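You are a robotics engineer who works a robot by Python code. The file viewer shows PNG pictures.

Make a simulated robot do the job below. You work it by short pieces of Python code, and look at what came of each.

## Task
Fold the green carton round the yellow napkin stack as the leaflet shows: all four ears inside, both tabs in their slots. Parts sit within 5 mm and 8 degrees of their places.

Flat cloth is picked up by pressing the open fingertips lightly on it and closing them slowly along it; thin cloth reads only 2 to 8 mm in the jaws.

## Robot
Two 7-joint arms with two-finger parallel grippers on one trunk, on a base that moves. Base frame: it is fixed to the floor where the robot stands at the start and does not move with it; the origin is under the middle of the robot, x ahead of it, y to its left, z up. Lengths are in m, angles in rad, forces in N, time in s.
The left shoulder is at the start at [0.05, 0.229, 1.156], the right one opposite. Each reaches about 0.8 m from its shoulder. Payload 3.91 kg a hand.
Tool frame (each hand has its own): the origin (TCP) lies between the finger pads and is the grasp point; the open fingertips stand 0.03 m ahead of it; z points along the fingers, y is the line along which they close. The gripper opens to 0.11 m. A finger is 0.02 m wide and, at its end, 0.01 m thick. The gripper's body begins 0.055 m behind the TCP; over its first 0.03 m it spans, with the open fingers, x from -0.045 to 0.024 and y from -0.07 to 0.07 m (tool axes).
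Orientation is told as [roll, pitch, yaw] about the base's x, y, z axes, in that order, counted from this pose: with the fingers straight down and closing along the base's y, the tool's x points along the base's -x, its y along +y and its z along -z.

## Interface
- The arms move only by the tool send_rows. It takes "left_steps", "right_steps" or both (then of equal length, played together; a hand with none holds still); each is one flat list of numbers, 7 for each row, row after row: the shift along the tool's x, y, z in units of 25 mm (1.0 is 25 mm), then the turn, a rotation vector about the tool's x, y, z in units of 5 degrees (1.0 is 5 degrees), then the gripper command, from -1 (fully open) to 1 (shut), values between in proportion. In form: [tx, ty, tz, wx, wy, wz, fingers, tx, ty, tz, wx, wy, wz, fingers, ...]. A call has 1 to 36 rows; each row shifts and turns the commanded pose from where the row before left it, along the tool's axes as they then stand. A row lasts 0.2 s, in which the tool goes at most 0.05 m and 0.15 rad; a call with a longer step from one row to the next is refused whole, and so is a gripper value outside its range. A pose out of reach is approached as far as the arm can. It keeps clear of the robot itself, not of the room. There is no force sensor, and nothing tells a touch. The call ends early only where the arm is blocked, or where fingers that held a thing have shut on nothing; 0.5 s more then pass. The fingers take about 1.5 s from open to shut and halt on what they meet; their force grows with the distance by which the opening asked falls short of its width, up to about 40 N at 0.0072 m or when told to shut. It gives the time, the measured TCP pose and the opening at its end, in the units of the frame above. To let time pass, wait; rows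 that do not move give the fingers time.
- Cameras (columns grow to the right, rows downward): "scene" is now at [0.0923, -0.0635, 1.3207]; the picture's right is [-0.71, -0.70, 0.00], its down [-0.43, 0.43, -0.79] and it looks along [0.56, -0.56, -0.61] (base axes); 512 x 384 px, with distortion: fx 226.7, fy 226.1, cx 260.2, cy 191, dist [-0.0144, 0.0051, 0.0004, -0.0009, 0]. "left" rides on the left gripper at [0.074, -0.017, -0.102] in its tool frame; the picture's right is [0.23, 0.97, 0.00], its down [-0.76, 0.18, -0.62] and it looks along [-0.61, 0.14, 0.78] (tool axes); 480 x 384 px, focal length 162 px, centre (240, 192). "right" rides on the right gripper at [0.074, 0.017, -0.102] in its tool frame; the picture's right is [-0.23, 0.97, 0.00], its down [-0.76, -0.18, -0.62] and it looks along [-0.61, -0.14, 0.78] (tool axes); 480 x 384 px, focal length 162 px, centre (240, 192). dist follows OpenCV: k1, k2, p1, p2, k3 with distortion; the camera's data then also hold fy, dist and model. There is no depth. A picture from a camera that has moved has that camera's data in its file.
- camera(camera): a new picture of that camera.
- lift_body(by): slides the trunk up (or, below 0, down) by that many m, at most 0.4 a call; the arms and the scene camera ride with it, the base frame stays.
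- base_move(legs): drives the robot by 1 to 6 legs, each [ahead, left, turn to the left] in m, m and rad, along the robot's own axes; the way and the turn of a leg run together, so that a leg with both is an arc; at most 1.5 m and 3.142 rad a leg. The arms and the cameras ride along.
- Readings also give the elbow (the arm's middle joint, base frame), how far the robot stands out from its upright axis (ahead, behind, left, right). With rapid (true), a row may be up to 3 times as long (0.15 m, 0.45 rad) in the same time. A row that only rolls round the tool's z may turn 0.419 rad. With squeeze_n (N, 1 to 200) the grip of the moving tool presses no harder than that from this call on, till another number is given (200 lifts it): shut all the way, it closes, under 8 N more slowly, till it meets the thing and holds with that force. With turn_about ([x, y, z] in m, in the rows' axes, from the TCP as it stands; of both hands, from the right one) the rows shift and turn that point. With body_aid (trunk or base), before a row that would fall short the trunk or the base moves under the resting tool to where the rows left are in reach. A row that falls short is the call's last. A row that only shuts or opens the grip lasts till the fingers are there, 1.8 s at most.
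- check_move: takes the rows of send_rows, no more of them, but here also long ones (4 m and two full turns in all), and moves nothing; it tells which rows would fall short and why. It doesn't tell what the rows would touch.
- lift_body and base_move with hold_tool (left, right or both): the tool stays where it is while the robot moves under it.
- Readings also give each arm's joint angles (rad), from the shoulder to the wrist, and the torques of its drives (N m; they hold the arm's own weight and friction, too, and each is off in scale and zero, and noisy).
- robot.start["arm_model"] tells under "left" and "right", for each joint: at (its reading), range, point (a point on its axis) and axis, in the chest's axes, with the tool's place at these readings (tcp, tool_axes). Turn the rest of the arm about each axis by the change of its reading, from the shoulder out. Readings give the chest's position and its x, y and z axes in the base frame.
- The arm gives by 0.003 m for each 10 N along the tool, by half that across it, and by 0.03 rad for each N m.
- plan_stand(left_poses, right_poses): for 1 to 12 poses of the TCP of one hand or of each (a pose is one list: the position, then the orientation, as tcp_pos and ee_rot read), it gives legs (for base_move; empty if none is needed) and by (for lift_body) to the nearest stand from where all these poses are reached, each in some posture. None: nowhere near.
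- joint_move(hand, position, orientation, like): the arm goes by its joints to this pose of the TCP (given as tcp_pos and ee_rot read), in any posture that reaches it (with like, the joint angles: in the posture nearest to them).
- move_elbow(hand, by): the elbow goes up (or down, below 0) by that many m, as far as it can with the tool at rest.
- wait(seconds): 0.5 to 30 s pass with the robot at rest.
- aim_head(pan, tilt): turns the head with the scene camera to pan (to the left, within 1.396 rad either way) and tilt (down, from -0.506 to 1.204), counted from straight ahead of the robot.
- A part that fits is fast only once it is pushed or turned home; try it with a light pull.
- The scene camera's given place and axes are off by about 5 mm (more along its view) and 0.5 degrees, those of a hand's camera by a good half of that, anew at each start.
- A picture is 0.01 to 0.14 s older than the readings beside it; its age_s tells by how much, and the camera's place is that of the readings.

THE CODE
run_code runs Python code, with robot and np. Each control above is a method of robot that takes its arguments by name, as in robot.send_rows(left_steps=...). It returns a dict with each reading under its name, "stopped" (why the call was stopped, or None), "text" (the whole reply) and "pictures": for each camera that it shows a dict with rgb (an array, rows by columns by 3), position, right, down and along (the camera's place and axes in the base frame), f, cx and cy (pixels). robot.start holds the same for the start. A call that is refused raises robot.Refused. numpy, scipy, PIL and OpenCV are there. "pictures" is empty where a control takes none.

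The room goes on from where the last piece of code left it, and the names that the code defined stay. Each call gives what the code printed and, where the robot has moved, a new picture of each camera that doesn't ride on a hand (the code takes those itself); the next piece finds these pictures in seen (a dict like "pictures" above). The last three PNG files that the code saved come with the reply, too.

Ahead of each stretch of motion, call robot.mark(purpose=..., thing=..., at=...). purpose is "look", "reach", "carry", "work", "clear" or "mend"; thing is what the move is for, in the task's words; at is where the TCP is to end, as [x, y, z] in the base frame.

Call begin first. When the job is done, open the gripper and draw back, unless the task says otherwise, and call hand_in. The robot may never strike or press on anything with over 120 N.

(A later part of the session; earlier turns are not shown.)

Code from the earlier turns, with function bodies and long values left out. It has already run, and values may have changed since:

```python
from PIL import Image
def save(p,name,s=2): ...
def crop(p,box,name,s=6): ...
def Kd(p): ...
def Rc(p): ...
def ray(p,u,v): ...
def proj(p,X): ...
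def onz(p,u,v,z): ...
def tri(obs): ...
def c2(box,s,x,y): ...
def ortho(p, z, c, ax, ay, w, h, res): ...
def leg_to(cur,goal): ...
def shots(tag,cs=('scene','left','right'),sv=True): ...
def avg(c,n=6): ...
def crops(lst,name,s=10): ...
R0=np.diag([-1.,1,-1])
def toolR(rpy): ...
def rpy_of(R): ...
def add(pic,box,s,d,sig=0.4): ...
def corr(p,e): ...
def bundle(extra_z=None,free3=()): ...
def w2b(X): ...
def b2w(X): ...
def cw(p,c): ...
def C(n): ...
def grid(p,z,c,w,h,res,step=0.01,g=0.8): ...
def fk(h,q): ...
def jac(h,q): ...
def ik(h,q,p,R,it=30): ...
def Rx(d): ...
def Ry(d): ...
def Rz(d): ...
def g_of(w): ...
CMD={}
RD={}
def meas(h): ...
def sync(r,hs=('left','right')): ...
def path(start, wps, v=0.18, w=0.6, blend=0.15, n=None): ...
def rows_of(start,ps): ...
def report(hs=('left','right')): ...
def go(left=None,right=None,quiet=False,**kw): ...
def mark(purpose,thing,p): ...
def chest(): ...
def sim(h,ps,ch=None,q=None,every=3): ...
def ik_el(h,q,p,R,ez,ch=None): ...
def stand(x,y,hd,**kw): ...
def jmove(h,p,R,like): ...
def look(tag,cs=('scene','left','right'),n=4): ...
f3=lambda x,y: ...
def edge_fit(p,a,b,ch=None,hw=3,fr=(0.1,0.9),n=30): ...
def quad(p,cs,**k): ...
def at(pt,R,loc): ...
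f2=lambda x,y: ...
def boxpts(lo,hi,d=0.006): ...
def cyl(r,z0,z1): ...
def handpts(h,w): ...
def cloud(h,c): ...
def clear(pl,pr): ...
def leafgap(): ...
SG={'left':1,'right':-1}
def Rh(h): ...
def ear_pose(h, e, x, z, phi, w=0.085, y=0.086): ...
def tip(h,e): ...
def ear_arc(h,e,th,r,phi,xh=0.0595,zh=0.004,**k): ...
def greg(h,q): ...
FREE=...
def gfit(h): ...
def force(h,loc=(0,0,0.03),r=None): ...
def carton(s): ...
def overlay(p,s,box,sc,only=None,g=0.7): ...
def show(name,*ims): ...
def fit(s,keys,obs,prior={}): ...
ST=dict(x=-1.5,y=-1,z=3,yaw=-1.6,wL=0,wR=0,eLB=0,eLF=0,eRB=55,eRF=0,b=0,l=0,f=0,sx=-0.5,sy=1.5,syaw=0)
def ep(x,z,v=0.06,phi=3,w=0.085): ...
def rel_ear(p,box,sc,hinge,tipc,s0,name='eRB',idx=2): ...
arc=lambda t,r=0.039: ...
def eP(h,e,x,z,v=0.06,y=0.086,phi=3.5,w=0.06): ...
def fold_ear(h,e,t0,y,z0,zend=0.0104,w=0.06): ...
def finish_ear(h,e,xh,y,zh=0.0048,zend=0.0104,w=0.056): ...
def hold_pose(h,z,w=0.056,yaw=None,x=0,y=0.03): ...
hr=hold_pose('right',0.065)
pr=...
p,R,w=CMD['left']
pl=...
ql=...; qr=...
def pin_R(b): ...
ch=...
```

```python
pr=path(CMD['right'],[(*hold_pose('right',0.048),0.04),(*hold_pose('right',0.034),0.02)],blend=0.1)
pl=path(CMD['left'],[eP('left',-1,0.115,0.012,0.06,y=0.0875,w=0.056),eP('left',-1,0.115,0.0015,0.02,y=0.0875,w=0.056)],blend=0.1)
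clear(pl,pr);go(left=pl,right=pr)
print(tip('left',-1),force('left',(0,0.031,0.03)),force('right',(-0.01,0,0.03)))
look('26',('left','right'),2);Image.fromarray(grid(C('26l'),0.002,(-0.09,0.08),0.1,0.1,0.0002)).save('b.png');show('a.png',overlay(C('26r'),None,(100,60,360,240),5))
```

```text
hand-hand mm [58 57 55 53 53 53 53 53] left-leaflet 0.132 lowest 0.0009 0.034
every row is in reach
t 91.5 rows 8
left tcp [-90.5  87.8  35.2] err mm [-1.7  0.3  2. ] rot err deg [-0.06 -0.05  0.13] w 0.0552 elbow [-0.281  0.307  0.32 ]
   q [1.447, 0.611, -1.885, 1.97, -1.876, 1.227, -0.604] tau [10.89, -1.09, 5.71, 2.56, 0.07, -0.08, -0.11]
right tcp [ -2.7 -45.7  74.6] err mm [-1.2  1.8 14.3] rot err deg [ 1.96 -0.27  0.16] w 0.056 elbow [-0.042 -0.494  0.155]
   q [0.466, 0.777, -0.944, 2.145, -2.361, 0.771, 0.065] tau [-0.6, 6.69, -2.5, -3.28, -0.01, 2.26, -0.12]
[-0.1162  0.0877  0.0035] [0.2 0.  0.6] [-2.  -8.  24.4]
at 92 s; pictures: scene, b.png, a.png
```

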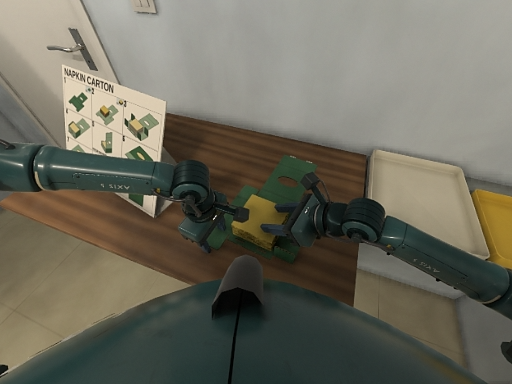

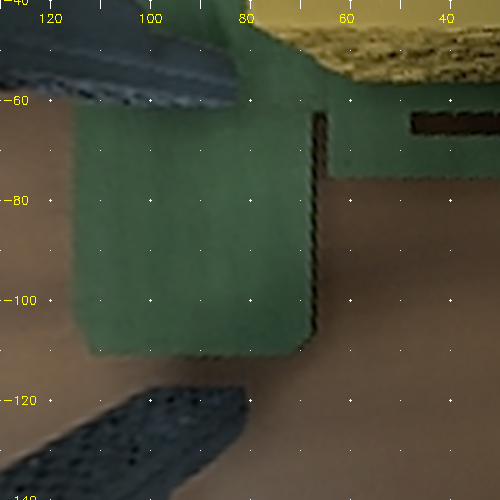

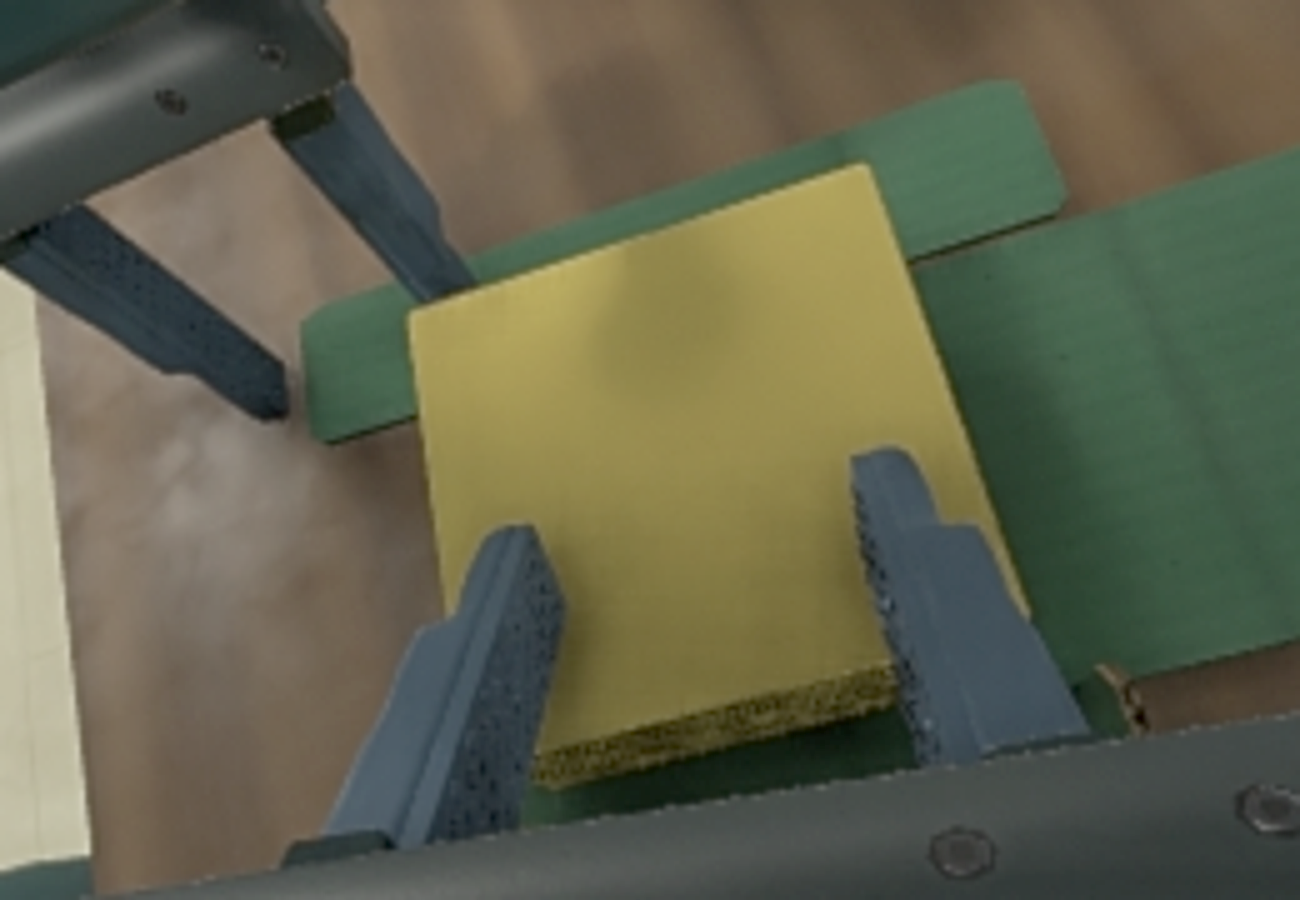

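```python
go(left=[eP('left',-1,0.1135,0.0003,y=0.088,w=0.056)[:3],eP('left',-1,0.112,-0.0007,y=0.0885,w=0.056)[:3]],right=[hold_pose('right',0.0335,y=0.0315),hold_pose('right',0.033,y=0.033)])
F=force('left',(0,0.031,0.03));print(tip('left',-1),F,force('right',(-0.01,0,0.03)))
def lift_ear(h,e,t0,y,z0,w=0.056):
    loc=(0,-SG[h]*e*(w/2+0.003),0.03);zh=z0+0.0018
    ps=[ear_pose(h,e,t0+x/1000,z0+z/1000,3.5,w,y=y) for x,z in((1.0,0),(-2.2,0),(-4.0,.2))]
    for t,s in((2,1.8),(8,2.6),(16,3.4),(25,4.1),(35,4.7),(45,5.1),(53,5.3)):
        ps.append(ear_pose(h,e,t0-0.05-s/1000+0.047*np.cos(np.radians(t)),zh+0.047*np.sin(np.radians(t)),3.5,w,y=y))
    go(**{h:ps},quiet=True);print('lift',force(h,loc),tip(h,e))
if F[2]>1.5:
    mark("work","left front ear of the carton",eP('left',-1,0.018,0.01)[0])
    z0L=-0.0007+max(0,F[2]-4)/3000
    lift_ear('left',-1,0.109,0.0885,z0L)
look('27',('left','right'),1);show('a.png',overlay(C('27l'),None,(140,70,350,220),5),overlay(C('27r'),None,(100,60,260,240),4))
```

```text
t 92.2 rows 2
left tcp [-90.   87.8  34.9] err mm [-4.1 -0.7  3.9] rot err deg [-0.17  0.35  0.13] w 0.0559 elbow [-0.277  0.306  0.316]
   q [1.445, 0.607, -1.883, 1.96, -1.866, 1.227, -0.613] tau [10.78, -0.92, 5.75, 0.93, -0.79, -0.25, -0.14]
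right tcp [ -3.  -47.6  74.7] err mm [-1.5  2.9 15.4] rot err deg [ 2.18 -0.36  0.07] w 0.056 elbow [-0.042 -0.499  0.158]
   q [0.463, 0.787, -0.942, 2.149, -2.358, 0.763, 0.061] tau [-1.49, 7.42, -2.91, -3.64, 0.0, 2.43, -0.17]
[-0.1163  0.0877  0.0034] [-3.3 -1.6  4.5] [-2.  -7.7 25.4]
lift [-6.   0.8  5. ] [-0.0856  0.0883  0.0415]
at 95 s; pictures: scene, a.png
```

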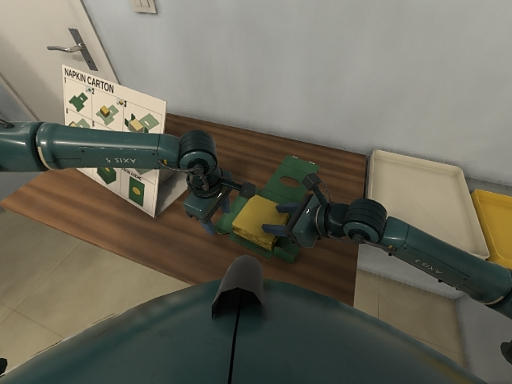

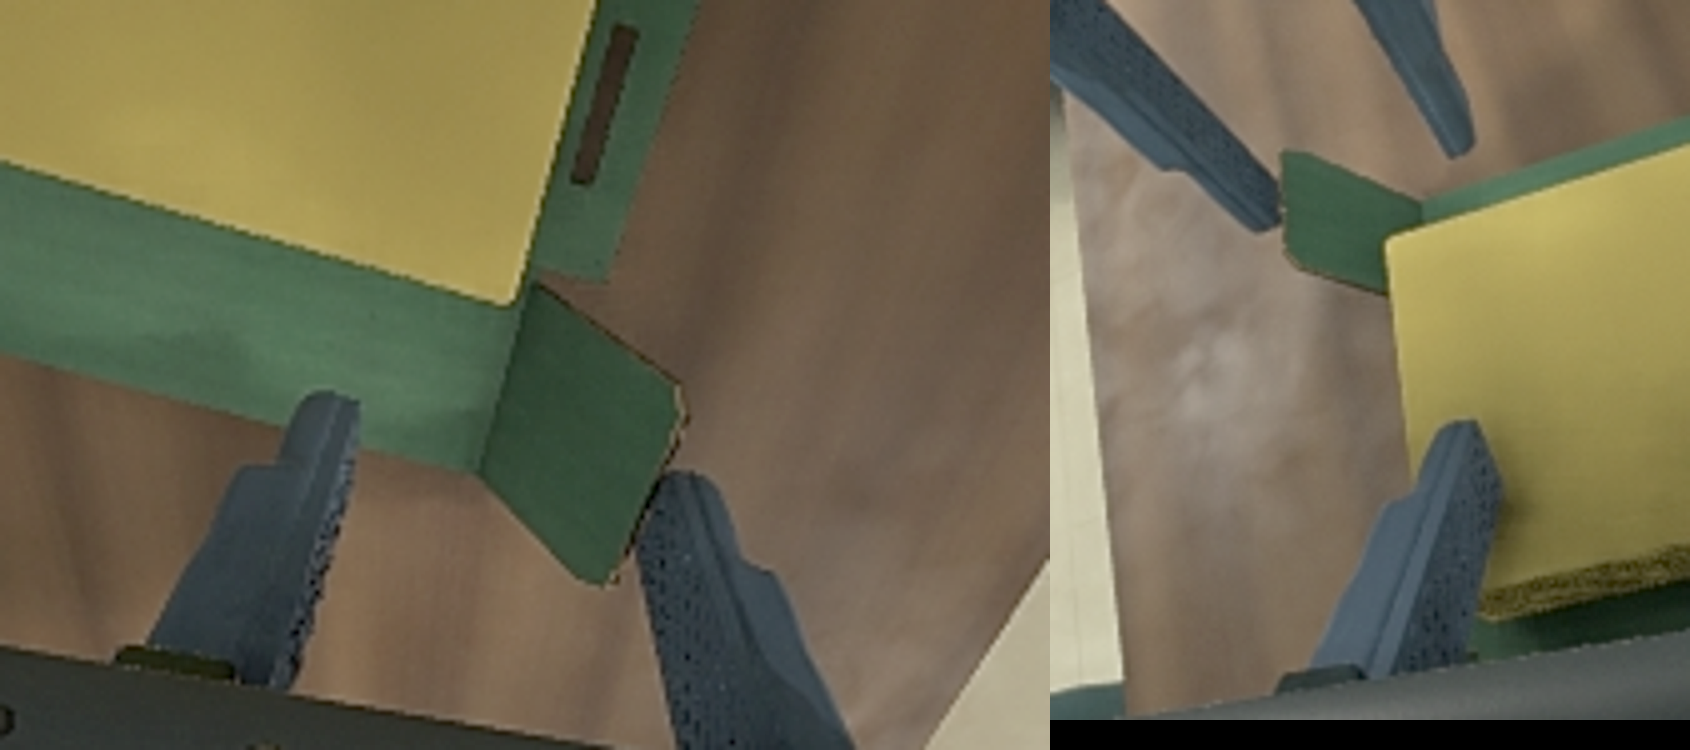

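```python
def finish_ear(h,e,xh,y,z0,w=0.056,dz=0.0079):
    loc=(0,-SG[h]*e*(w/2+0.003),0.03);zh=z0+0.0018
    wp=[eP(h,e,xh+r/1000*np.cos(np.radians(t)),zh+r/1000*np.sin(np.radians(t)),0.06,y,w=w) for t,r in((66,47),(78,47),(90,46.7),(102,46.3),(114,45.7),(126,45),(138,44),(150,43.5),(161,43))]
    wp+=[eP(h,e,xh-0.0425,z0+dz,0.025,y,w=w)]
    go(**{h:path(CMD[h],wp,blend=0.06)},quiet=True);print('end',force(h,loc),tip(h,e),RD['t'])
finish_ear('left',-1,0.054,0.0885,z0L)
look('28',('left',),1)
k=dict(y=0.0885,w=0.056)
pl=path(CMD['left'],[eP('left',-1,0.017,0.025,**k),eP('left',-1,0.028,0.047,**k),eP('left',-1,0.026,0.062,**k),eP('left',1,0.10,0.045,0.15,**k),eP('left',1,0.118,0.014,0.08,**k),eP('left',1,0.118,0.0,0.025,**k)],blend=0.1)
clear(pl,[CMD['right']]);sim('left',pl,every=20)
show('a.png',overlay(C('28l'),None,(140,70,350,220),5))
```

```text
end [-1.9 -0.7  5.3] [-0.0124  0.0887  0.0113] 96.9
hand-hand mm [45 43 41 40 40 40 41 45 56 63 70 74 75 74 73] left-leaflet 0.121 lowest -0.0006 0.033
every row is in reach
0 [0.014 0.088 0.041] q [ 1.44  0.38 -1.8   1.54 -1.73  1.25 -0.84] e 0.0000 elb [-0.227  0.264  0.316] wr [0.002 0.089 0.23 ]
14 [0.092 0.088 0.032] q [ 1.39  0.07 -1.76  0.91 -1.56  1.36 -1.18] e 0.0000 elb [-0.171  0.183  0.301] wr [0.103 0.089 0.221]
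at 97 s; pictures: scene, a.png
```

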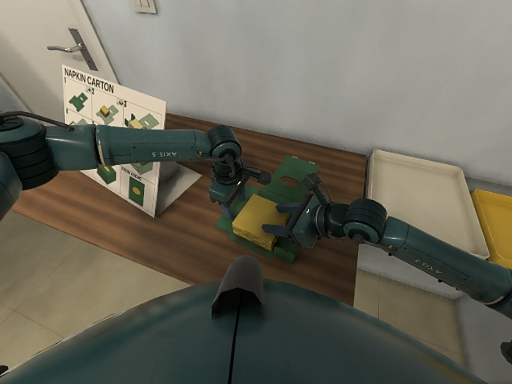

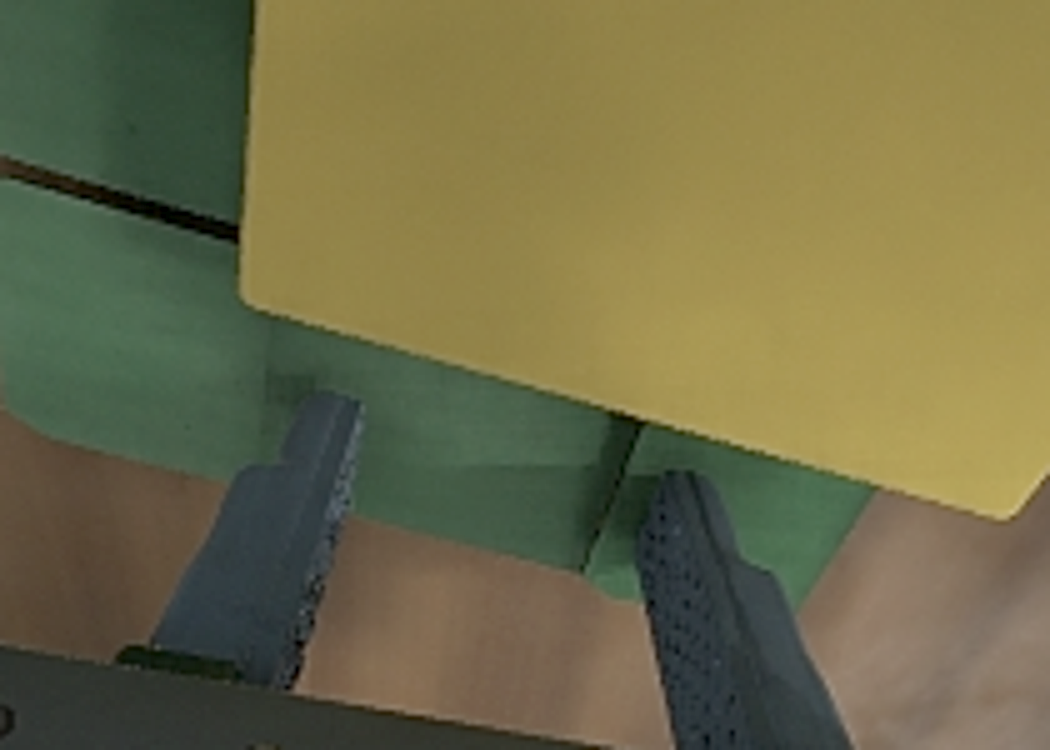

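```python
mark("reach","left back ear of the carton",pl[-1][0])
go(left=pl);leafgap();print(tip('left',1),force('left',(0,-0.031,0.03)),force('right',(-0.01,0,0.03)))
look('29',('left','right'),2);Image.fromarray(grid(C('29l'),0.003,(0.09,0.08),0.1,0.1,0.0002)).save('b.png');show('a.png',overlay(C('29r'),dict(ST,eLF=90,y=2),(100,60,360,240),5))
```

```text
t 100.2 rows 15
left tcp [90.8 88.7 35.8] err mm [-1.1  0.2  4.1] rot err deg [-0.06 -0.23 -0.15] w 0.0552 elbow [-0.17   0.183  0.302]
   q [1.401, 0.073, -1.766, 0.929, -1.559, 1.358, -1.173] tau [14.13, -2.1, 4.82, 0.82, 0.02, -0.17, -0.14]
left arm axis to leaflet 0.135
[0.1166 0.0886 0.0043] [-1.2  0.1  2.6] [-2.3 -8.6 25.9]
at 100 s; pictures: scene, b.png, a.png
```

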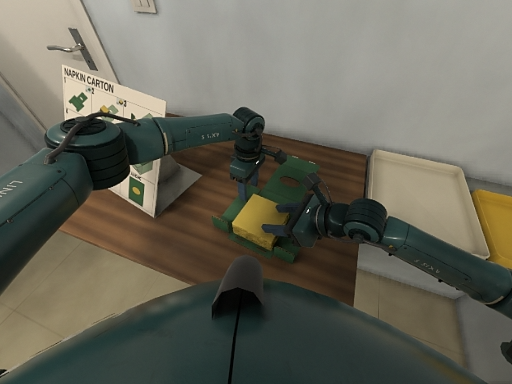

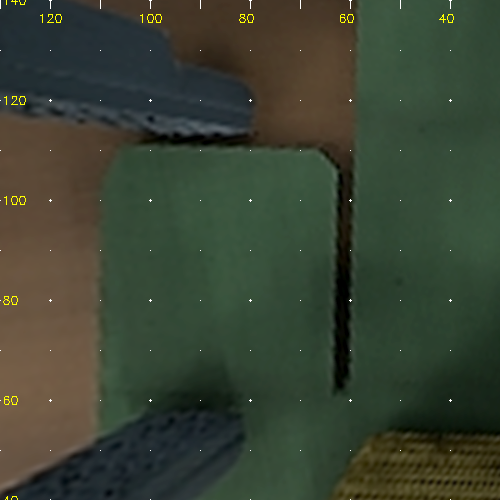

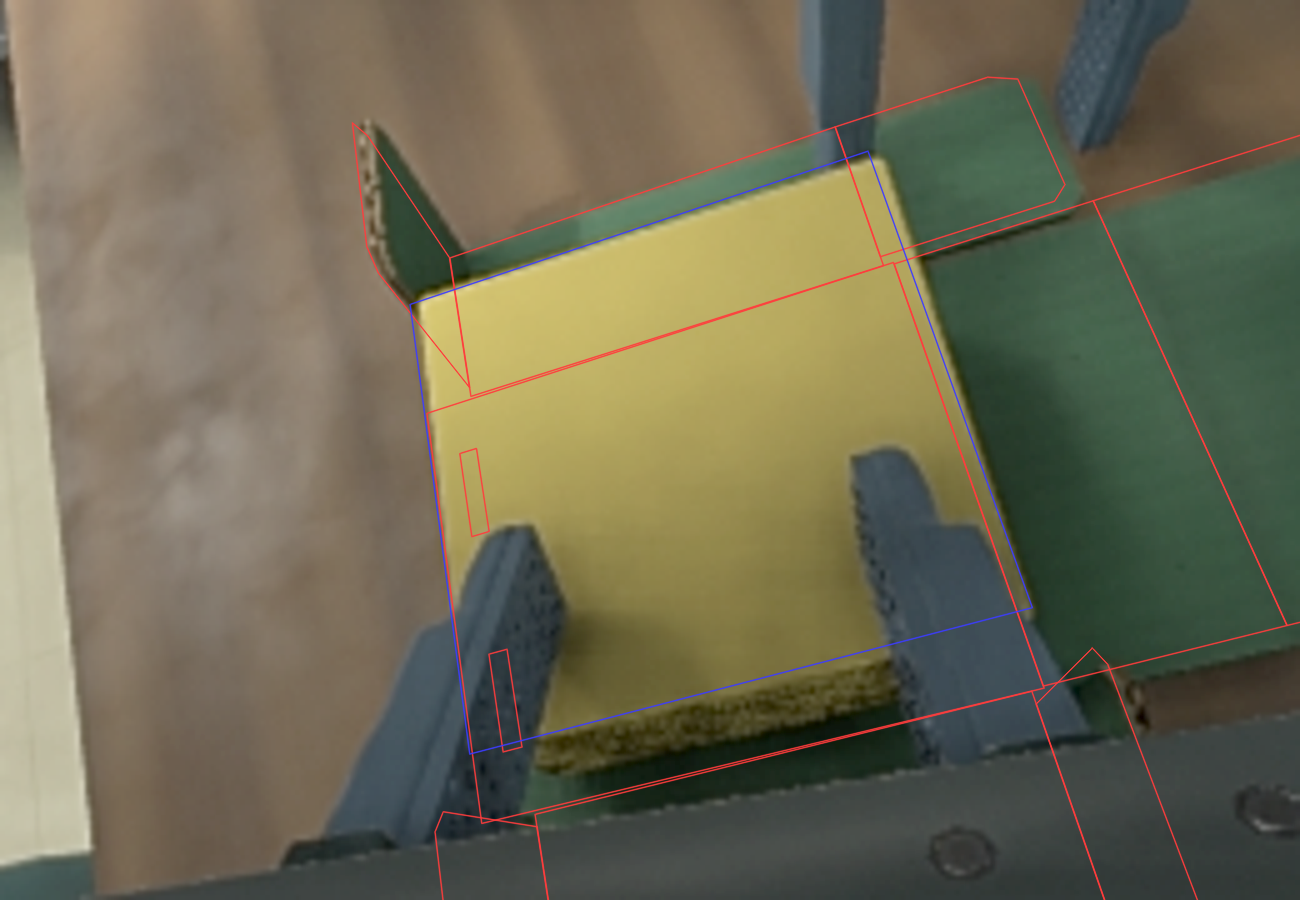

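```python
mark("work","left back ear of the carton",eP('left',1,0.018,0.01)[0])
lift_ear('left',1,0.1148,0.0875,-0.0002)
look('30',('left','right'),1);show('a.png',overlay(C('30l'),None,(140,70,350,220),5),overlay(C('30r'),None,(200,20,360,200),4))
```

```text
lift [-0.4  0.   0.4] [0.0859 0.0877 0.04  ]
at 103 s; pictures: scene, a.png
```

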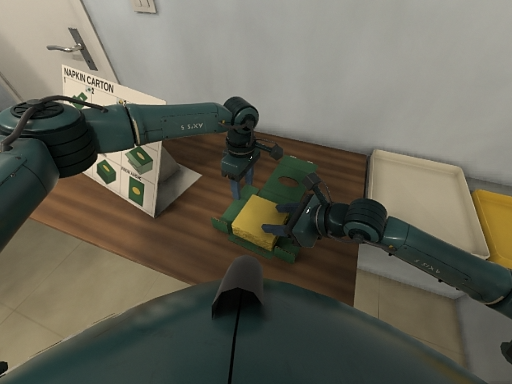

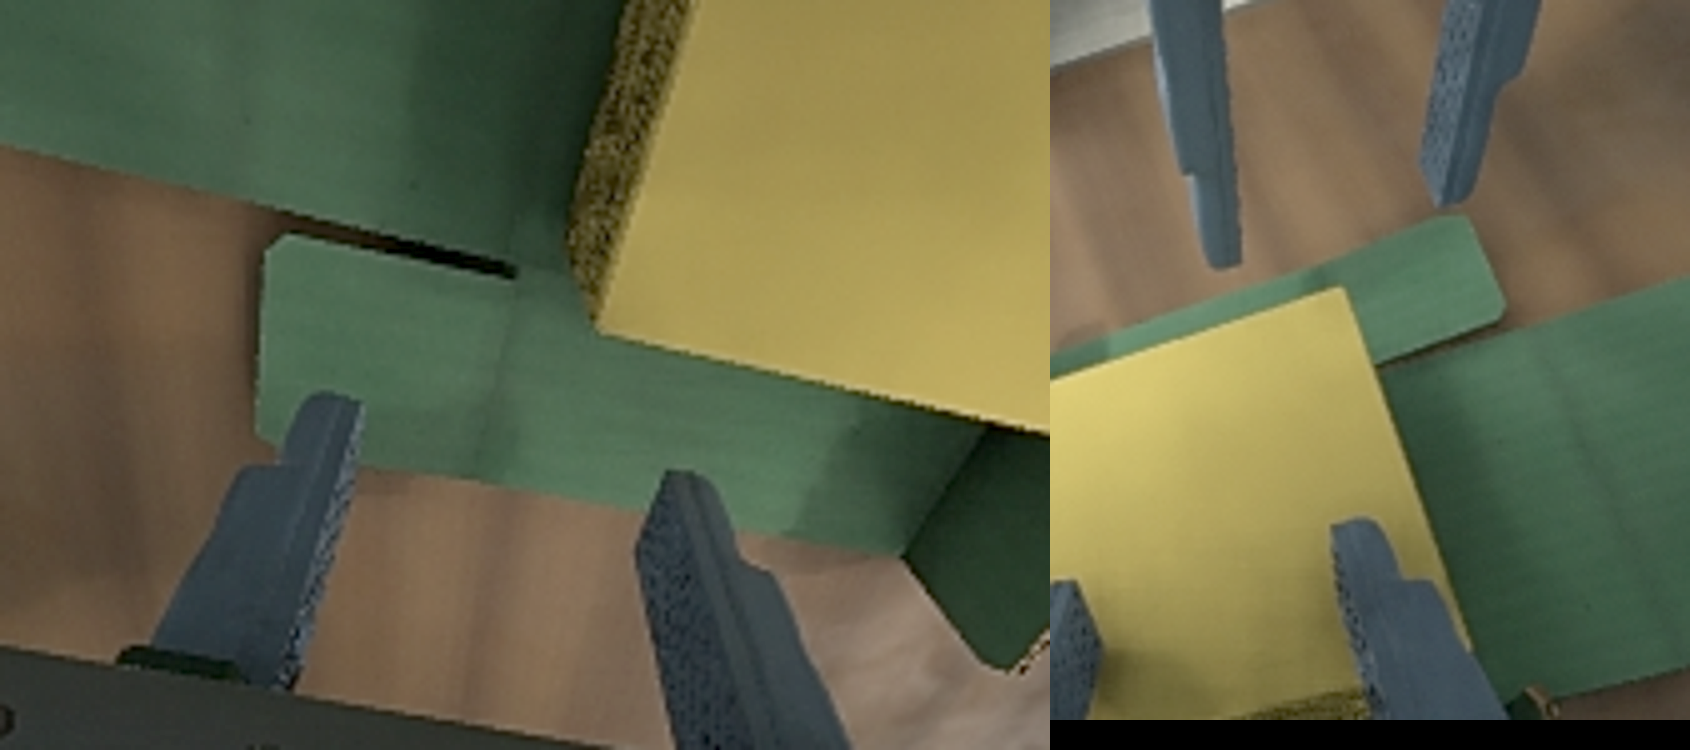

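```python
p=C('30l');bx=(140,70)
s=fit(dict(ST,eLB=8,z=2),['x','y','eLB'],[(p,'eLB',0,c2(bx,5,517,281)),(p,'eLB',5,c2(bx,5,477,480)),(p,'eLB',2,c2(bx,5,266,251)),(p,'eLB',3,c2(bx,5,258,428))])
M=carton(s);print(M['eLB'][2:4]);print(onz(p,*c2(bx,5,362,402),tip('left',1)[2]),tip('left',1))
t0=M['eLB'][2:4,0].mean()+0.0025
k=dict(y=0.087,w=0.056)
mark("mend","left back ear of the carton",eP('left',1,t0+0.005,0.001,**k)[0])
go(left=path(CMD['left'],[eP('left',1,t0+0.005,0.02,0.08,**k),eP('left',1,t0+0.005,0.001,0.04,**k)],blend=0.1));print(tip('left',1),force('left',(0,-0.031,0.03)),t0)
look('31',('left',),2);Image.fromarray(grid(C('31l'),0.005,(0.09,0.08),0.1,0.1,0.0002)).save('b.png')
```

```text
{'x': -0.9, 'y': 2.4, 'eLB': 3.9} res 0.9
[[0.1082 0.0694 0.0054]
 [0.1082 0.1074 0.0054]]
[0.0858 0.0799 0.04  ] [0.0859 0.0877 0.04  ]
t 104.9 rows 7
left tcp [87.1 87.5 34.9] err mm [-2.5  0.5  2.2] rot err deg [-0.06 -0.06 -0.16] w 0.0551 elbow [-0.17   0.185  0.3  ]
   q [1.401, 0.077, -1.765, 0.942, -1.562, 1.36, -1.162] tau [13.89, -1.14, 4.49, 1.38, -0.05, -0.31, -0.01]
[0.1128 0.0874 0.0033] [-1.9 -0.2  3.8] 0.11074607897054874
at 105 s; pictures: scene, b.png
```

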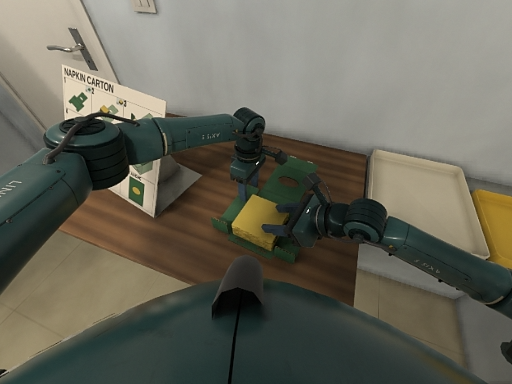

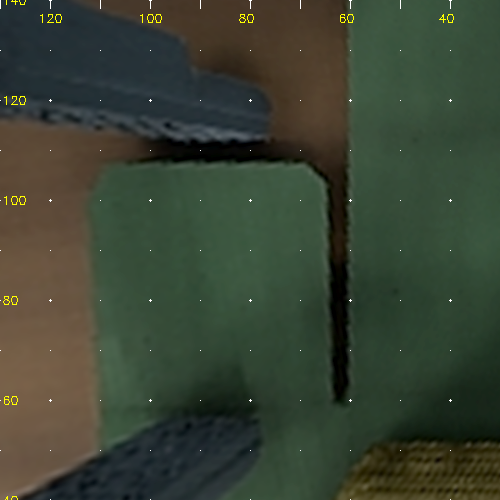

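```python
mark("work","left back ear of the carton",eP('left',1,0.018,0.01)[0])
lift_ear('left',1,0.1102,0.087,0.001)
look('32',('left','right'),1);show('a.png',overlay(C('32l'),None,(140,70,350,220),5),overlay(C('32r'),None,(200,20,360,200),4))
```

```text
lift [ 1.9 -0.4 -0.7] [0.082  0.0875 0.0409]
at 107 s; pictures: scene, a.png
```

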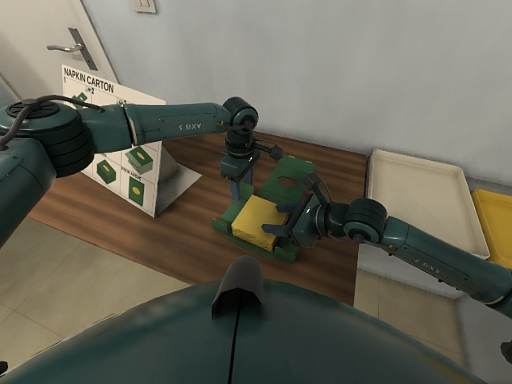

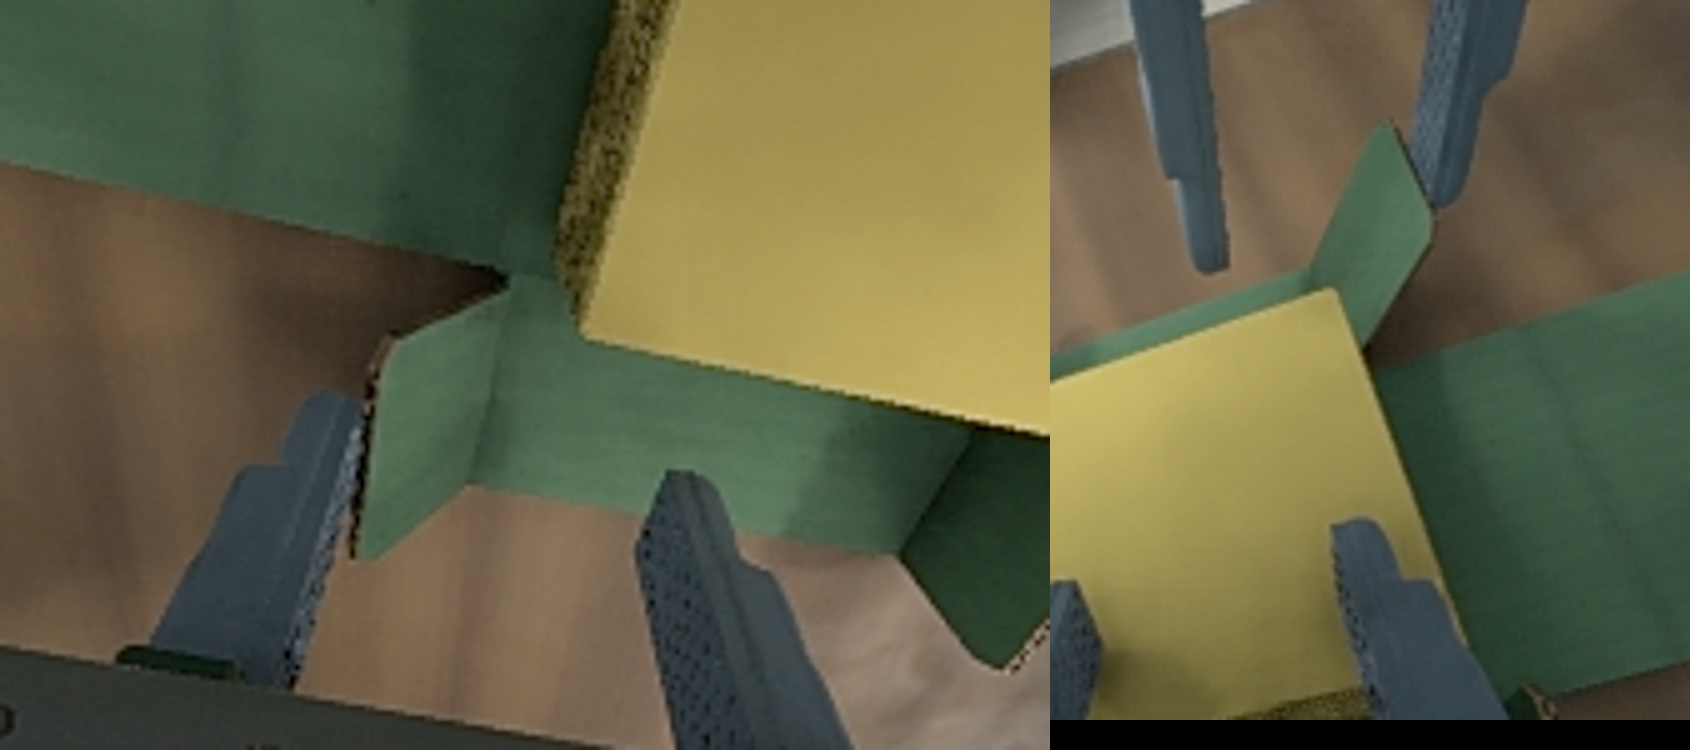

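```python
def finish_ear(h,e,xh,y,z0,w=0.056,dz=0.0074):
    loc=(0,-SG[h]*e*(w/2+0.003),0.03);zh=z0+0.0018
    wp=[eP(h,e,xh+r/1000*np.cos(np.radians(t)),zh+r/1000*np.sin(np.radians(t)),0.06,y,w=w) for t,r in((66,44),(78,42.5),(90,41),(102,40),(114,40),(126,40),(138,40),(150,40),(161,40))]
    wp+=[eP(h,e,xh-0.0395,z0+dz,0.025,y,w=w)]
    go(**{h:path(CMD[h],wp,blend=0.06)},quiet=True);print('end',force(h,loc),tip(h,e),RD['t'])
finish_ear('left',1,0.057,0.087,0.001)
k=dict(y=0.087,w=0.056)
mark("reach","left side wall of the carton",(0,0.125,0.07))
go(left=path(CMD['left'],[eP('left',1,0.022,0.025,**k),eP('left',1,0.032,0.047,**k),eP('left',1,0.030,0.06,**k),(np.array((0,0.125,0.095)),Rx(-8)@Rh('left'),0.108)],blend=0.1));leafgap()
FREE['left'].append(dict(RD))
look('33');ST.update(x=-1,y=1,yaw=1,eRF=90,eLB=90,eLF=90,z=3)
show('a.png',overlay(C('33s'),ST,(190,160,330,280),9));show('b.png',overlay(C('33r'),ST,(80,20,480,260),4));show('c.png',overlay(C('33l'),ST,(100,0,400,230),5))
```

```text
end [-1.6  0.   5. ] [0.0164 0.0872 0.0105] 109.3
t 111.6 rows 10
left tcp [ -1.3 124.7  96.1] err mm [-1.3 -0.3  1.1] rot err deg [ 0.04 -0.23 -0.18] w 0.1082 elbow [-0.261  0.294  0.335]
   q [1.501, 0.536, -1.71, 1.566, -1.511, 1.318, -1.026] tau [13.27, -0.67, 6.81, 2.09, 0.26, -0.23, -0.14]
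left arm axis to leaflet 0.121
at 112 s; pictures: scene, a.png, b.png, c.png
```

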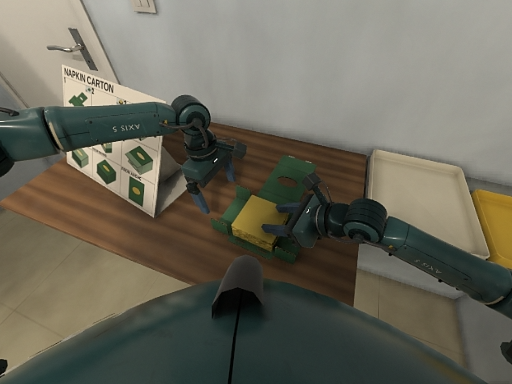

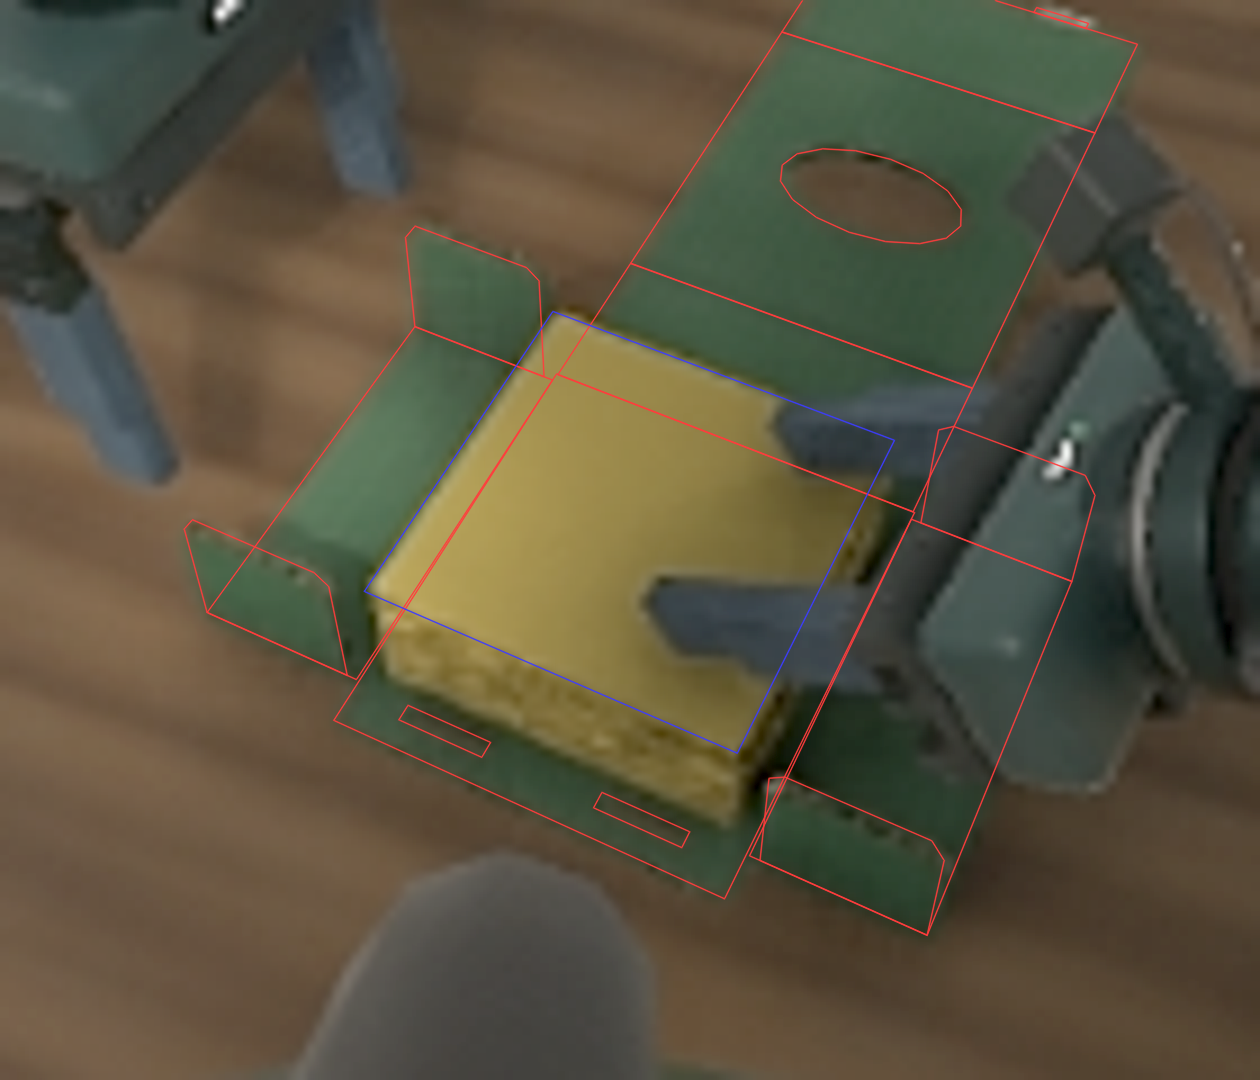

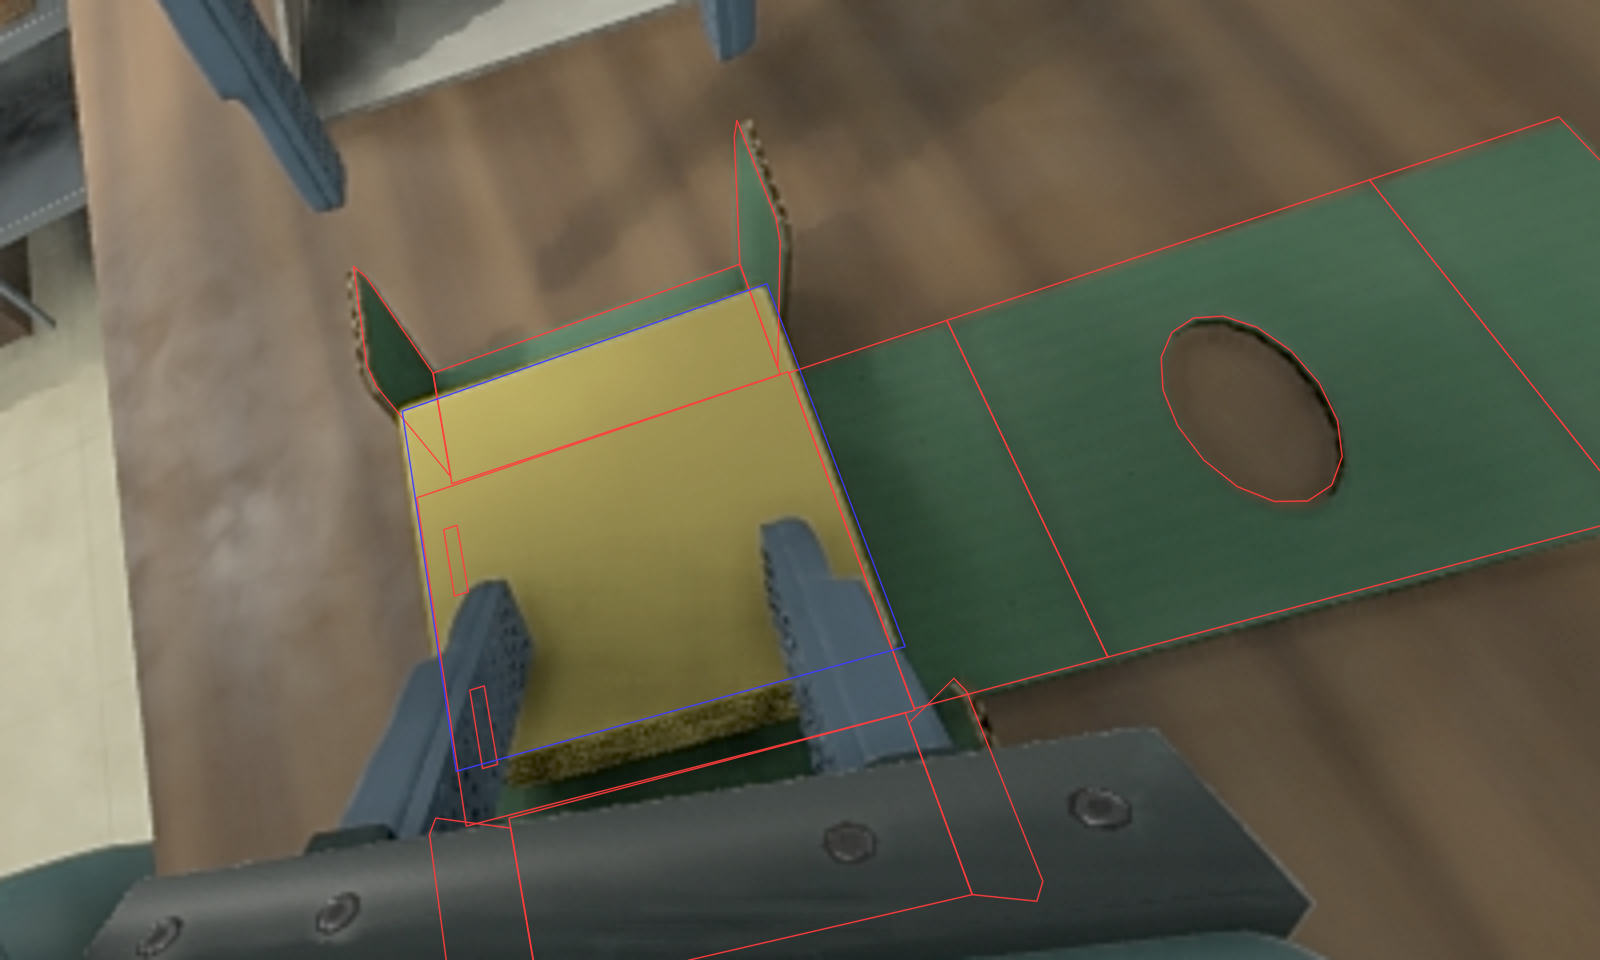

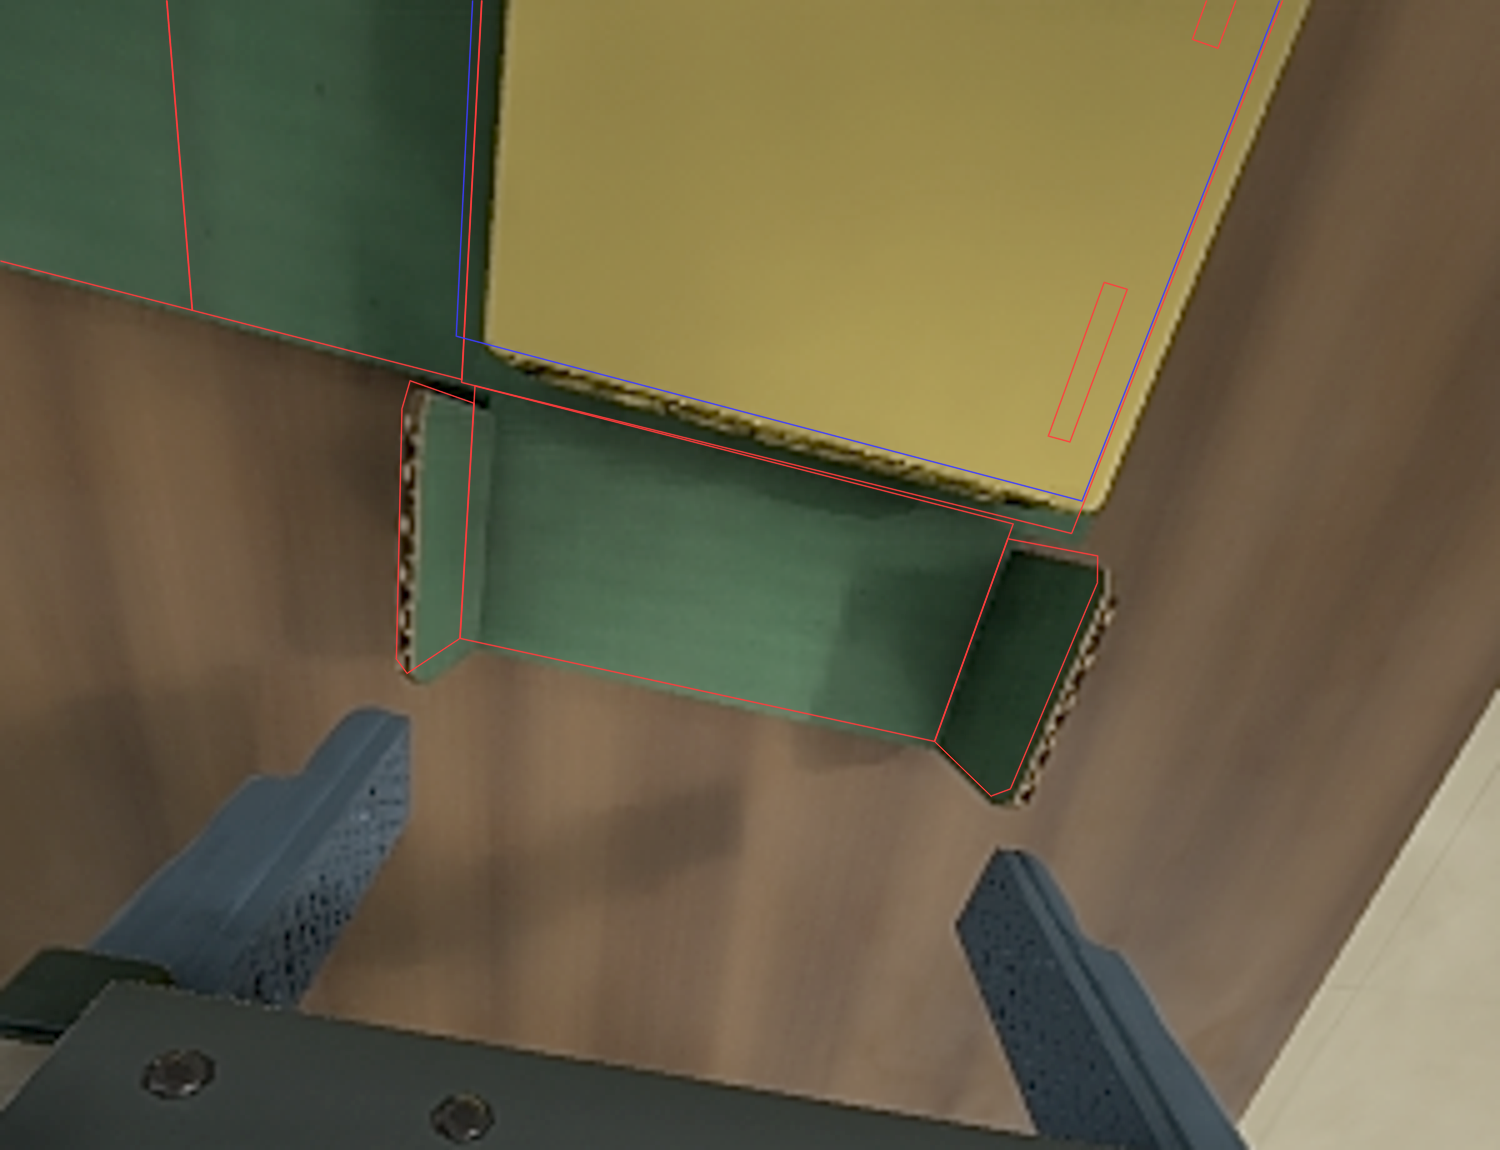

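```python
p=C('33l');bx=(100,0)
s=fit(ST,['x','y','z','yaw','eLB','eLF'],[(p,'eLB',0,c2(bx,5,489,407)),(p,'eLB',5,c2(bx,5,478,645)),(p,'eLF',5,c2(bx,5,937,748)),(p,'eLF',0,c2(bx,5,1010,550)),(p,'eLB',3,c2(bx,5,415,674)),(p,'eLF',3,c2(bx,5,1012,800)),(p,'eLB',2,c2(bx,5,424,418)),(p,'eLF',2,c2(bx,5,1101,596))])
OFF={'left':np.array([-0.0018,0,0.0011]),'right':np.array([0,-0.0005,-0.0005])}
def wall_pose(h,s,th,tau,hc,gap=0,z0=0.0047,w=0.109,v=0.06):
    k=SG[h];t=np.radians(th);u=0.0495+0.01*abs(np.cos(np.radians(th+tau)))+gap;B=Rz(s['yaw'])
    pt=B@[0,k*(0.06+u*np.cos(t)-hc*np.sin(t)),u*np.sin(t)+hc*np.cos(t)]+[s['x']/1000,s['y']/1000,z0]
    R=B@Rx(-k*tau)@Rh(h);return (at(pt,R,(0,0,0.03))-OFF[h],R,w,v)
sL=s
w1=[wall_pose('left',s,0,8,0.040,0.005),wall_pose('left',s,0,8,0.033,0.003,v=0.04),wall_pose('left',s,0,8,0.033,v=0.02),wall_pose('left',s,8,9,0.033,v=0.03),wall_pose('left',s,16,11,0.033,v=0.03)]
w2=[wall_pose('left',s,a,b,c/1000) for a,b,c in((28,15,32),(40,20,31.5),(52,25,31.5),(62,28,32),(72,32,34),(82,36,36),(90,39,37.5),(96,40,38))]
pl=path(CMD['left'],w1,blend=0.08);pl2=path(pl[-1],w2,blend=0.08);clear(pl+pl2,[CMD['right']])
mark("work","left side wall of the carton",pl2[-1][0])
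go(left=pl);print(force('left',(0.01,0,0.03)));leafgap()
look('34',('left','right'),1);show('a.png',overlay(C('34l'),None,(140,70,350,220),5),overlay(C('34r'),dict(ST,wL=16),(130,20,330,200),4))
```

```text
{'x': -4.5, 'y': 2.4, 'z': 1.8, 'yaw': 0.5, 'eLB': 90.5, 'eLF': 90.7} res 1.5
hand-hand mm [92 95 98 97 95 92 90 88 88 87 86 87 83 71 60 49 40 37] left-leaflet 0.04 lowest 0.0362 0.033
every row is in reach
t 113.6 rows 9
left tcp [ -4.7 115.5  80.4] err mm [-1.   0.3 -0.5] rot err deg [ 0.17 -0.11  0.03] w 0.1082 elbow [-0.262  0.296  0.324]
   q [1.459, 0.538, -1.702, 1.566, -1.504, 1.283, -1.023] tau [12.95, -1.38, 7.02, 2.5, 0.53, -0.28, -0.24]
[ 0.3  1.5 -0.2]
left arm axis to leaflet 0.121
at 114 s; pictures: scene, a.png
```

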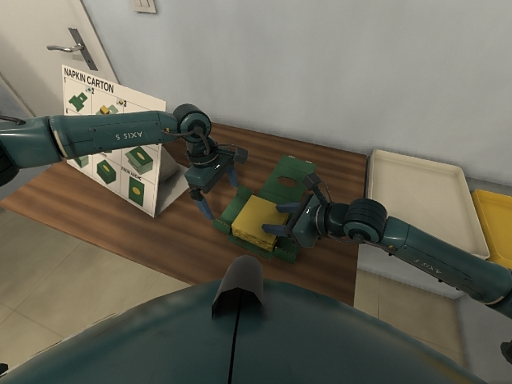

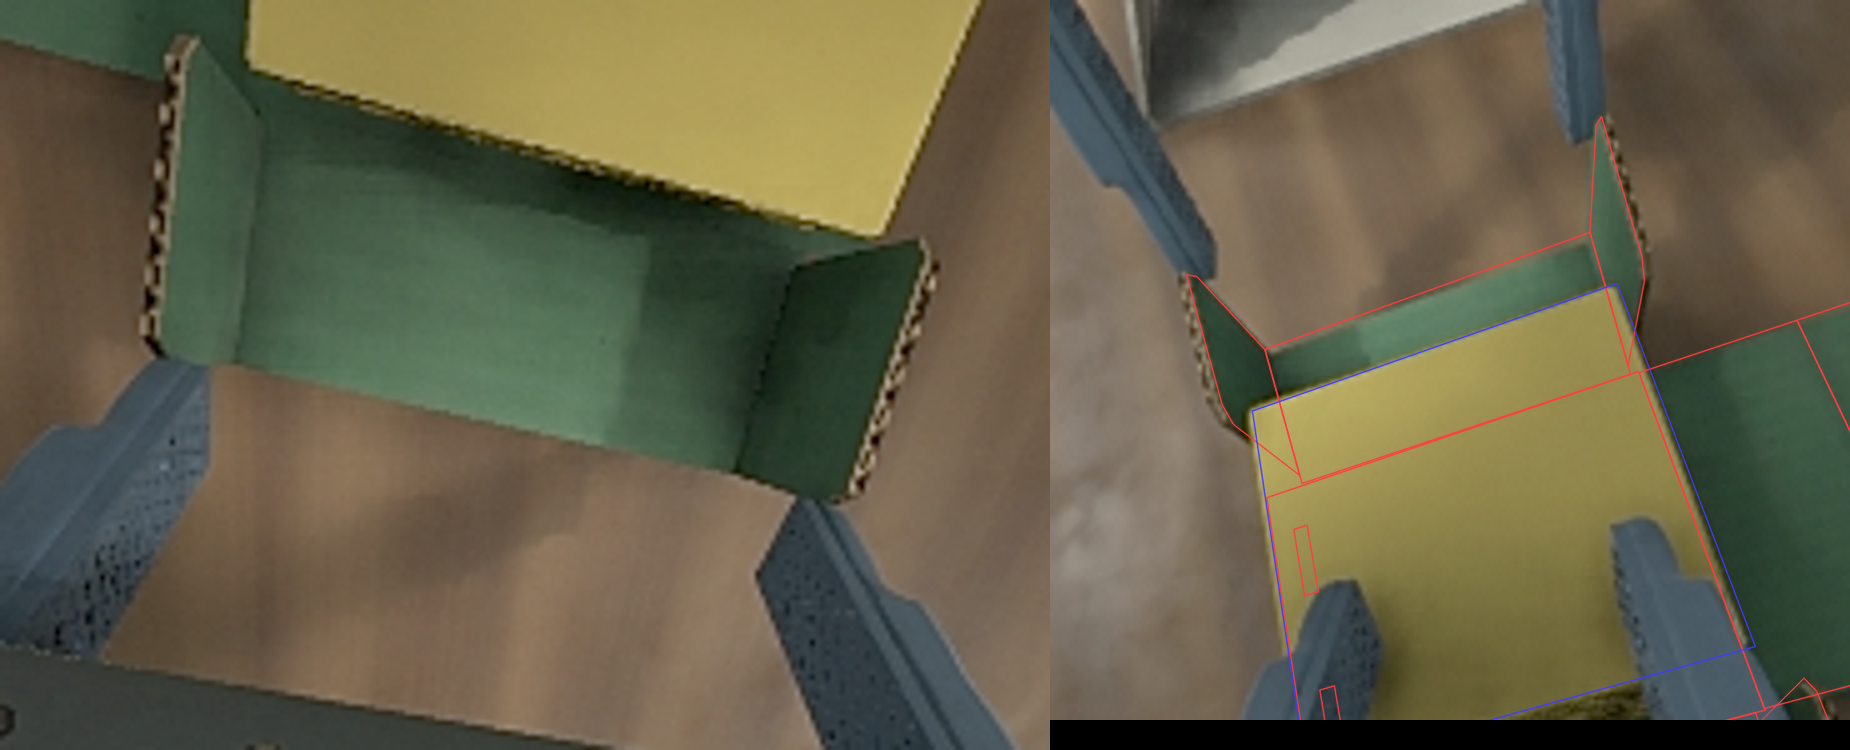

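```python
s=dict(sL,x=sL['x']+2)
w2=[wall_pose('left',s,a,b,c/1000) for a,b,c in((28,15,32),(40,20,31.5),(52,25,31.5),(62,29,32),(72,33,34),(82,37,36),(90,40,37.5),(96,42,38))]
go(left=path(CMD['left'],w2,blend=0.08));print(force('left',(-0.01,0,0.03)))
look('35',n=1);show('a.png',overlay(C('35l'),None,(110,50,380,230),5));show('b.png',overlay(C('35r'),dict(ST,wL=92),(130,20,360,220),5));show('c.png',overlay(C('35s'),dict(ST,wL=92),(190,160,330,280),9))
```

```text
t 115.8 rows 9
left tcp [-0.7 42.9 81.1] err mm [0.3 4.1 2.6] rot err deg [ 0.35  0.   -0.22] w 0.1082 elbow [-0.271  0.287  0.265]
   q [1.223, 0.536, -1.494, 1.477, -1.159, 1.157, -1.281] tau [9.93, -4.37, 4.12, 4.17, 0.59, -0.44, -0.06]
[-1.1  7.   7.9]
at 116 s; pictures: scene, a.png, b.png, c.png
```

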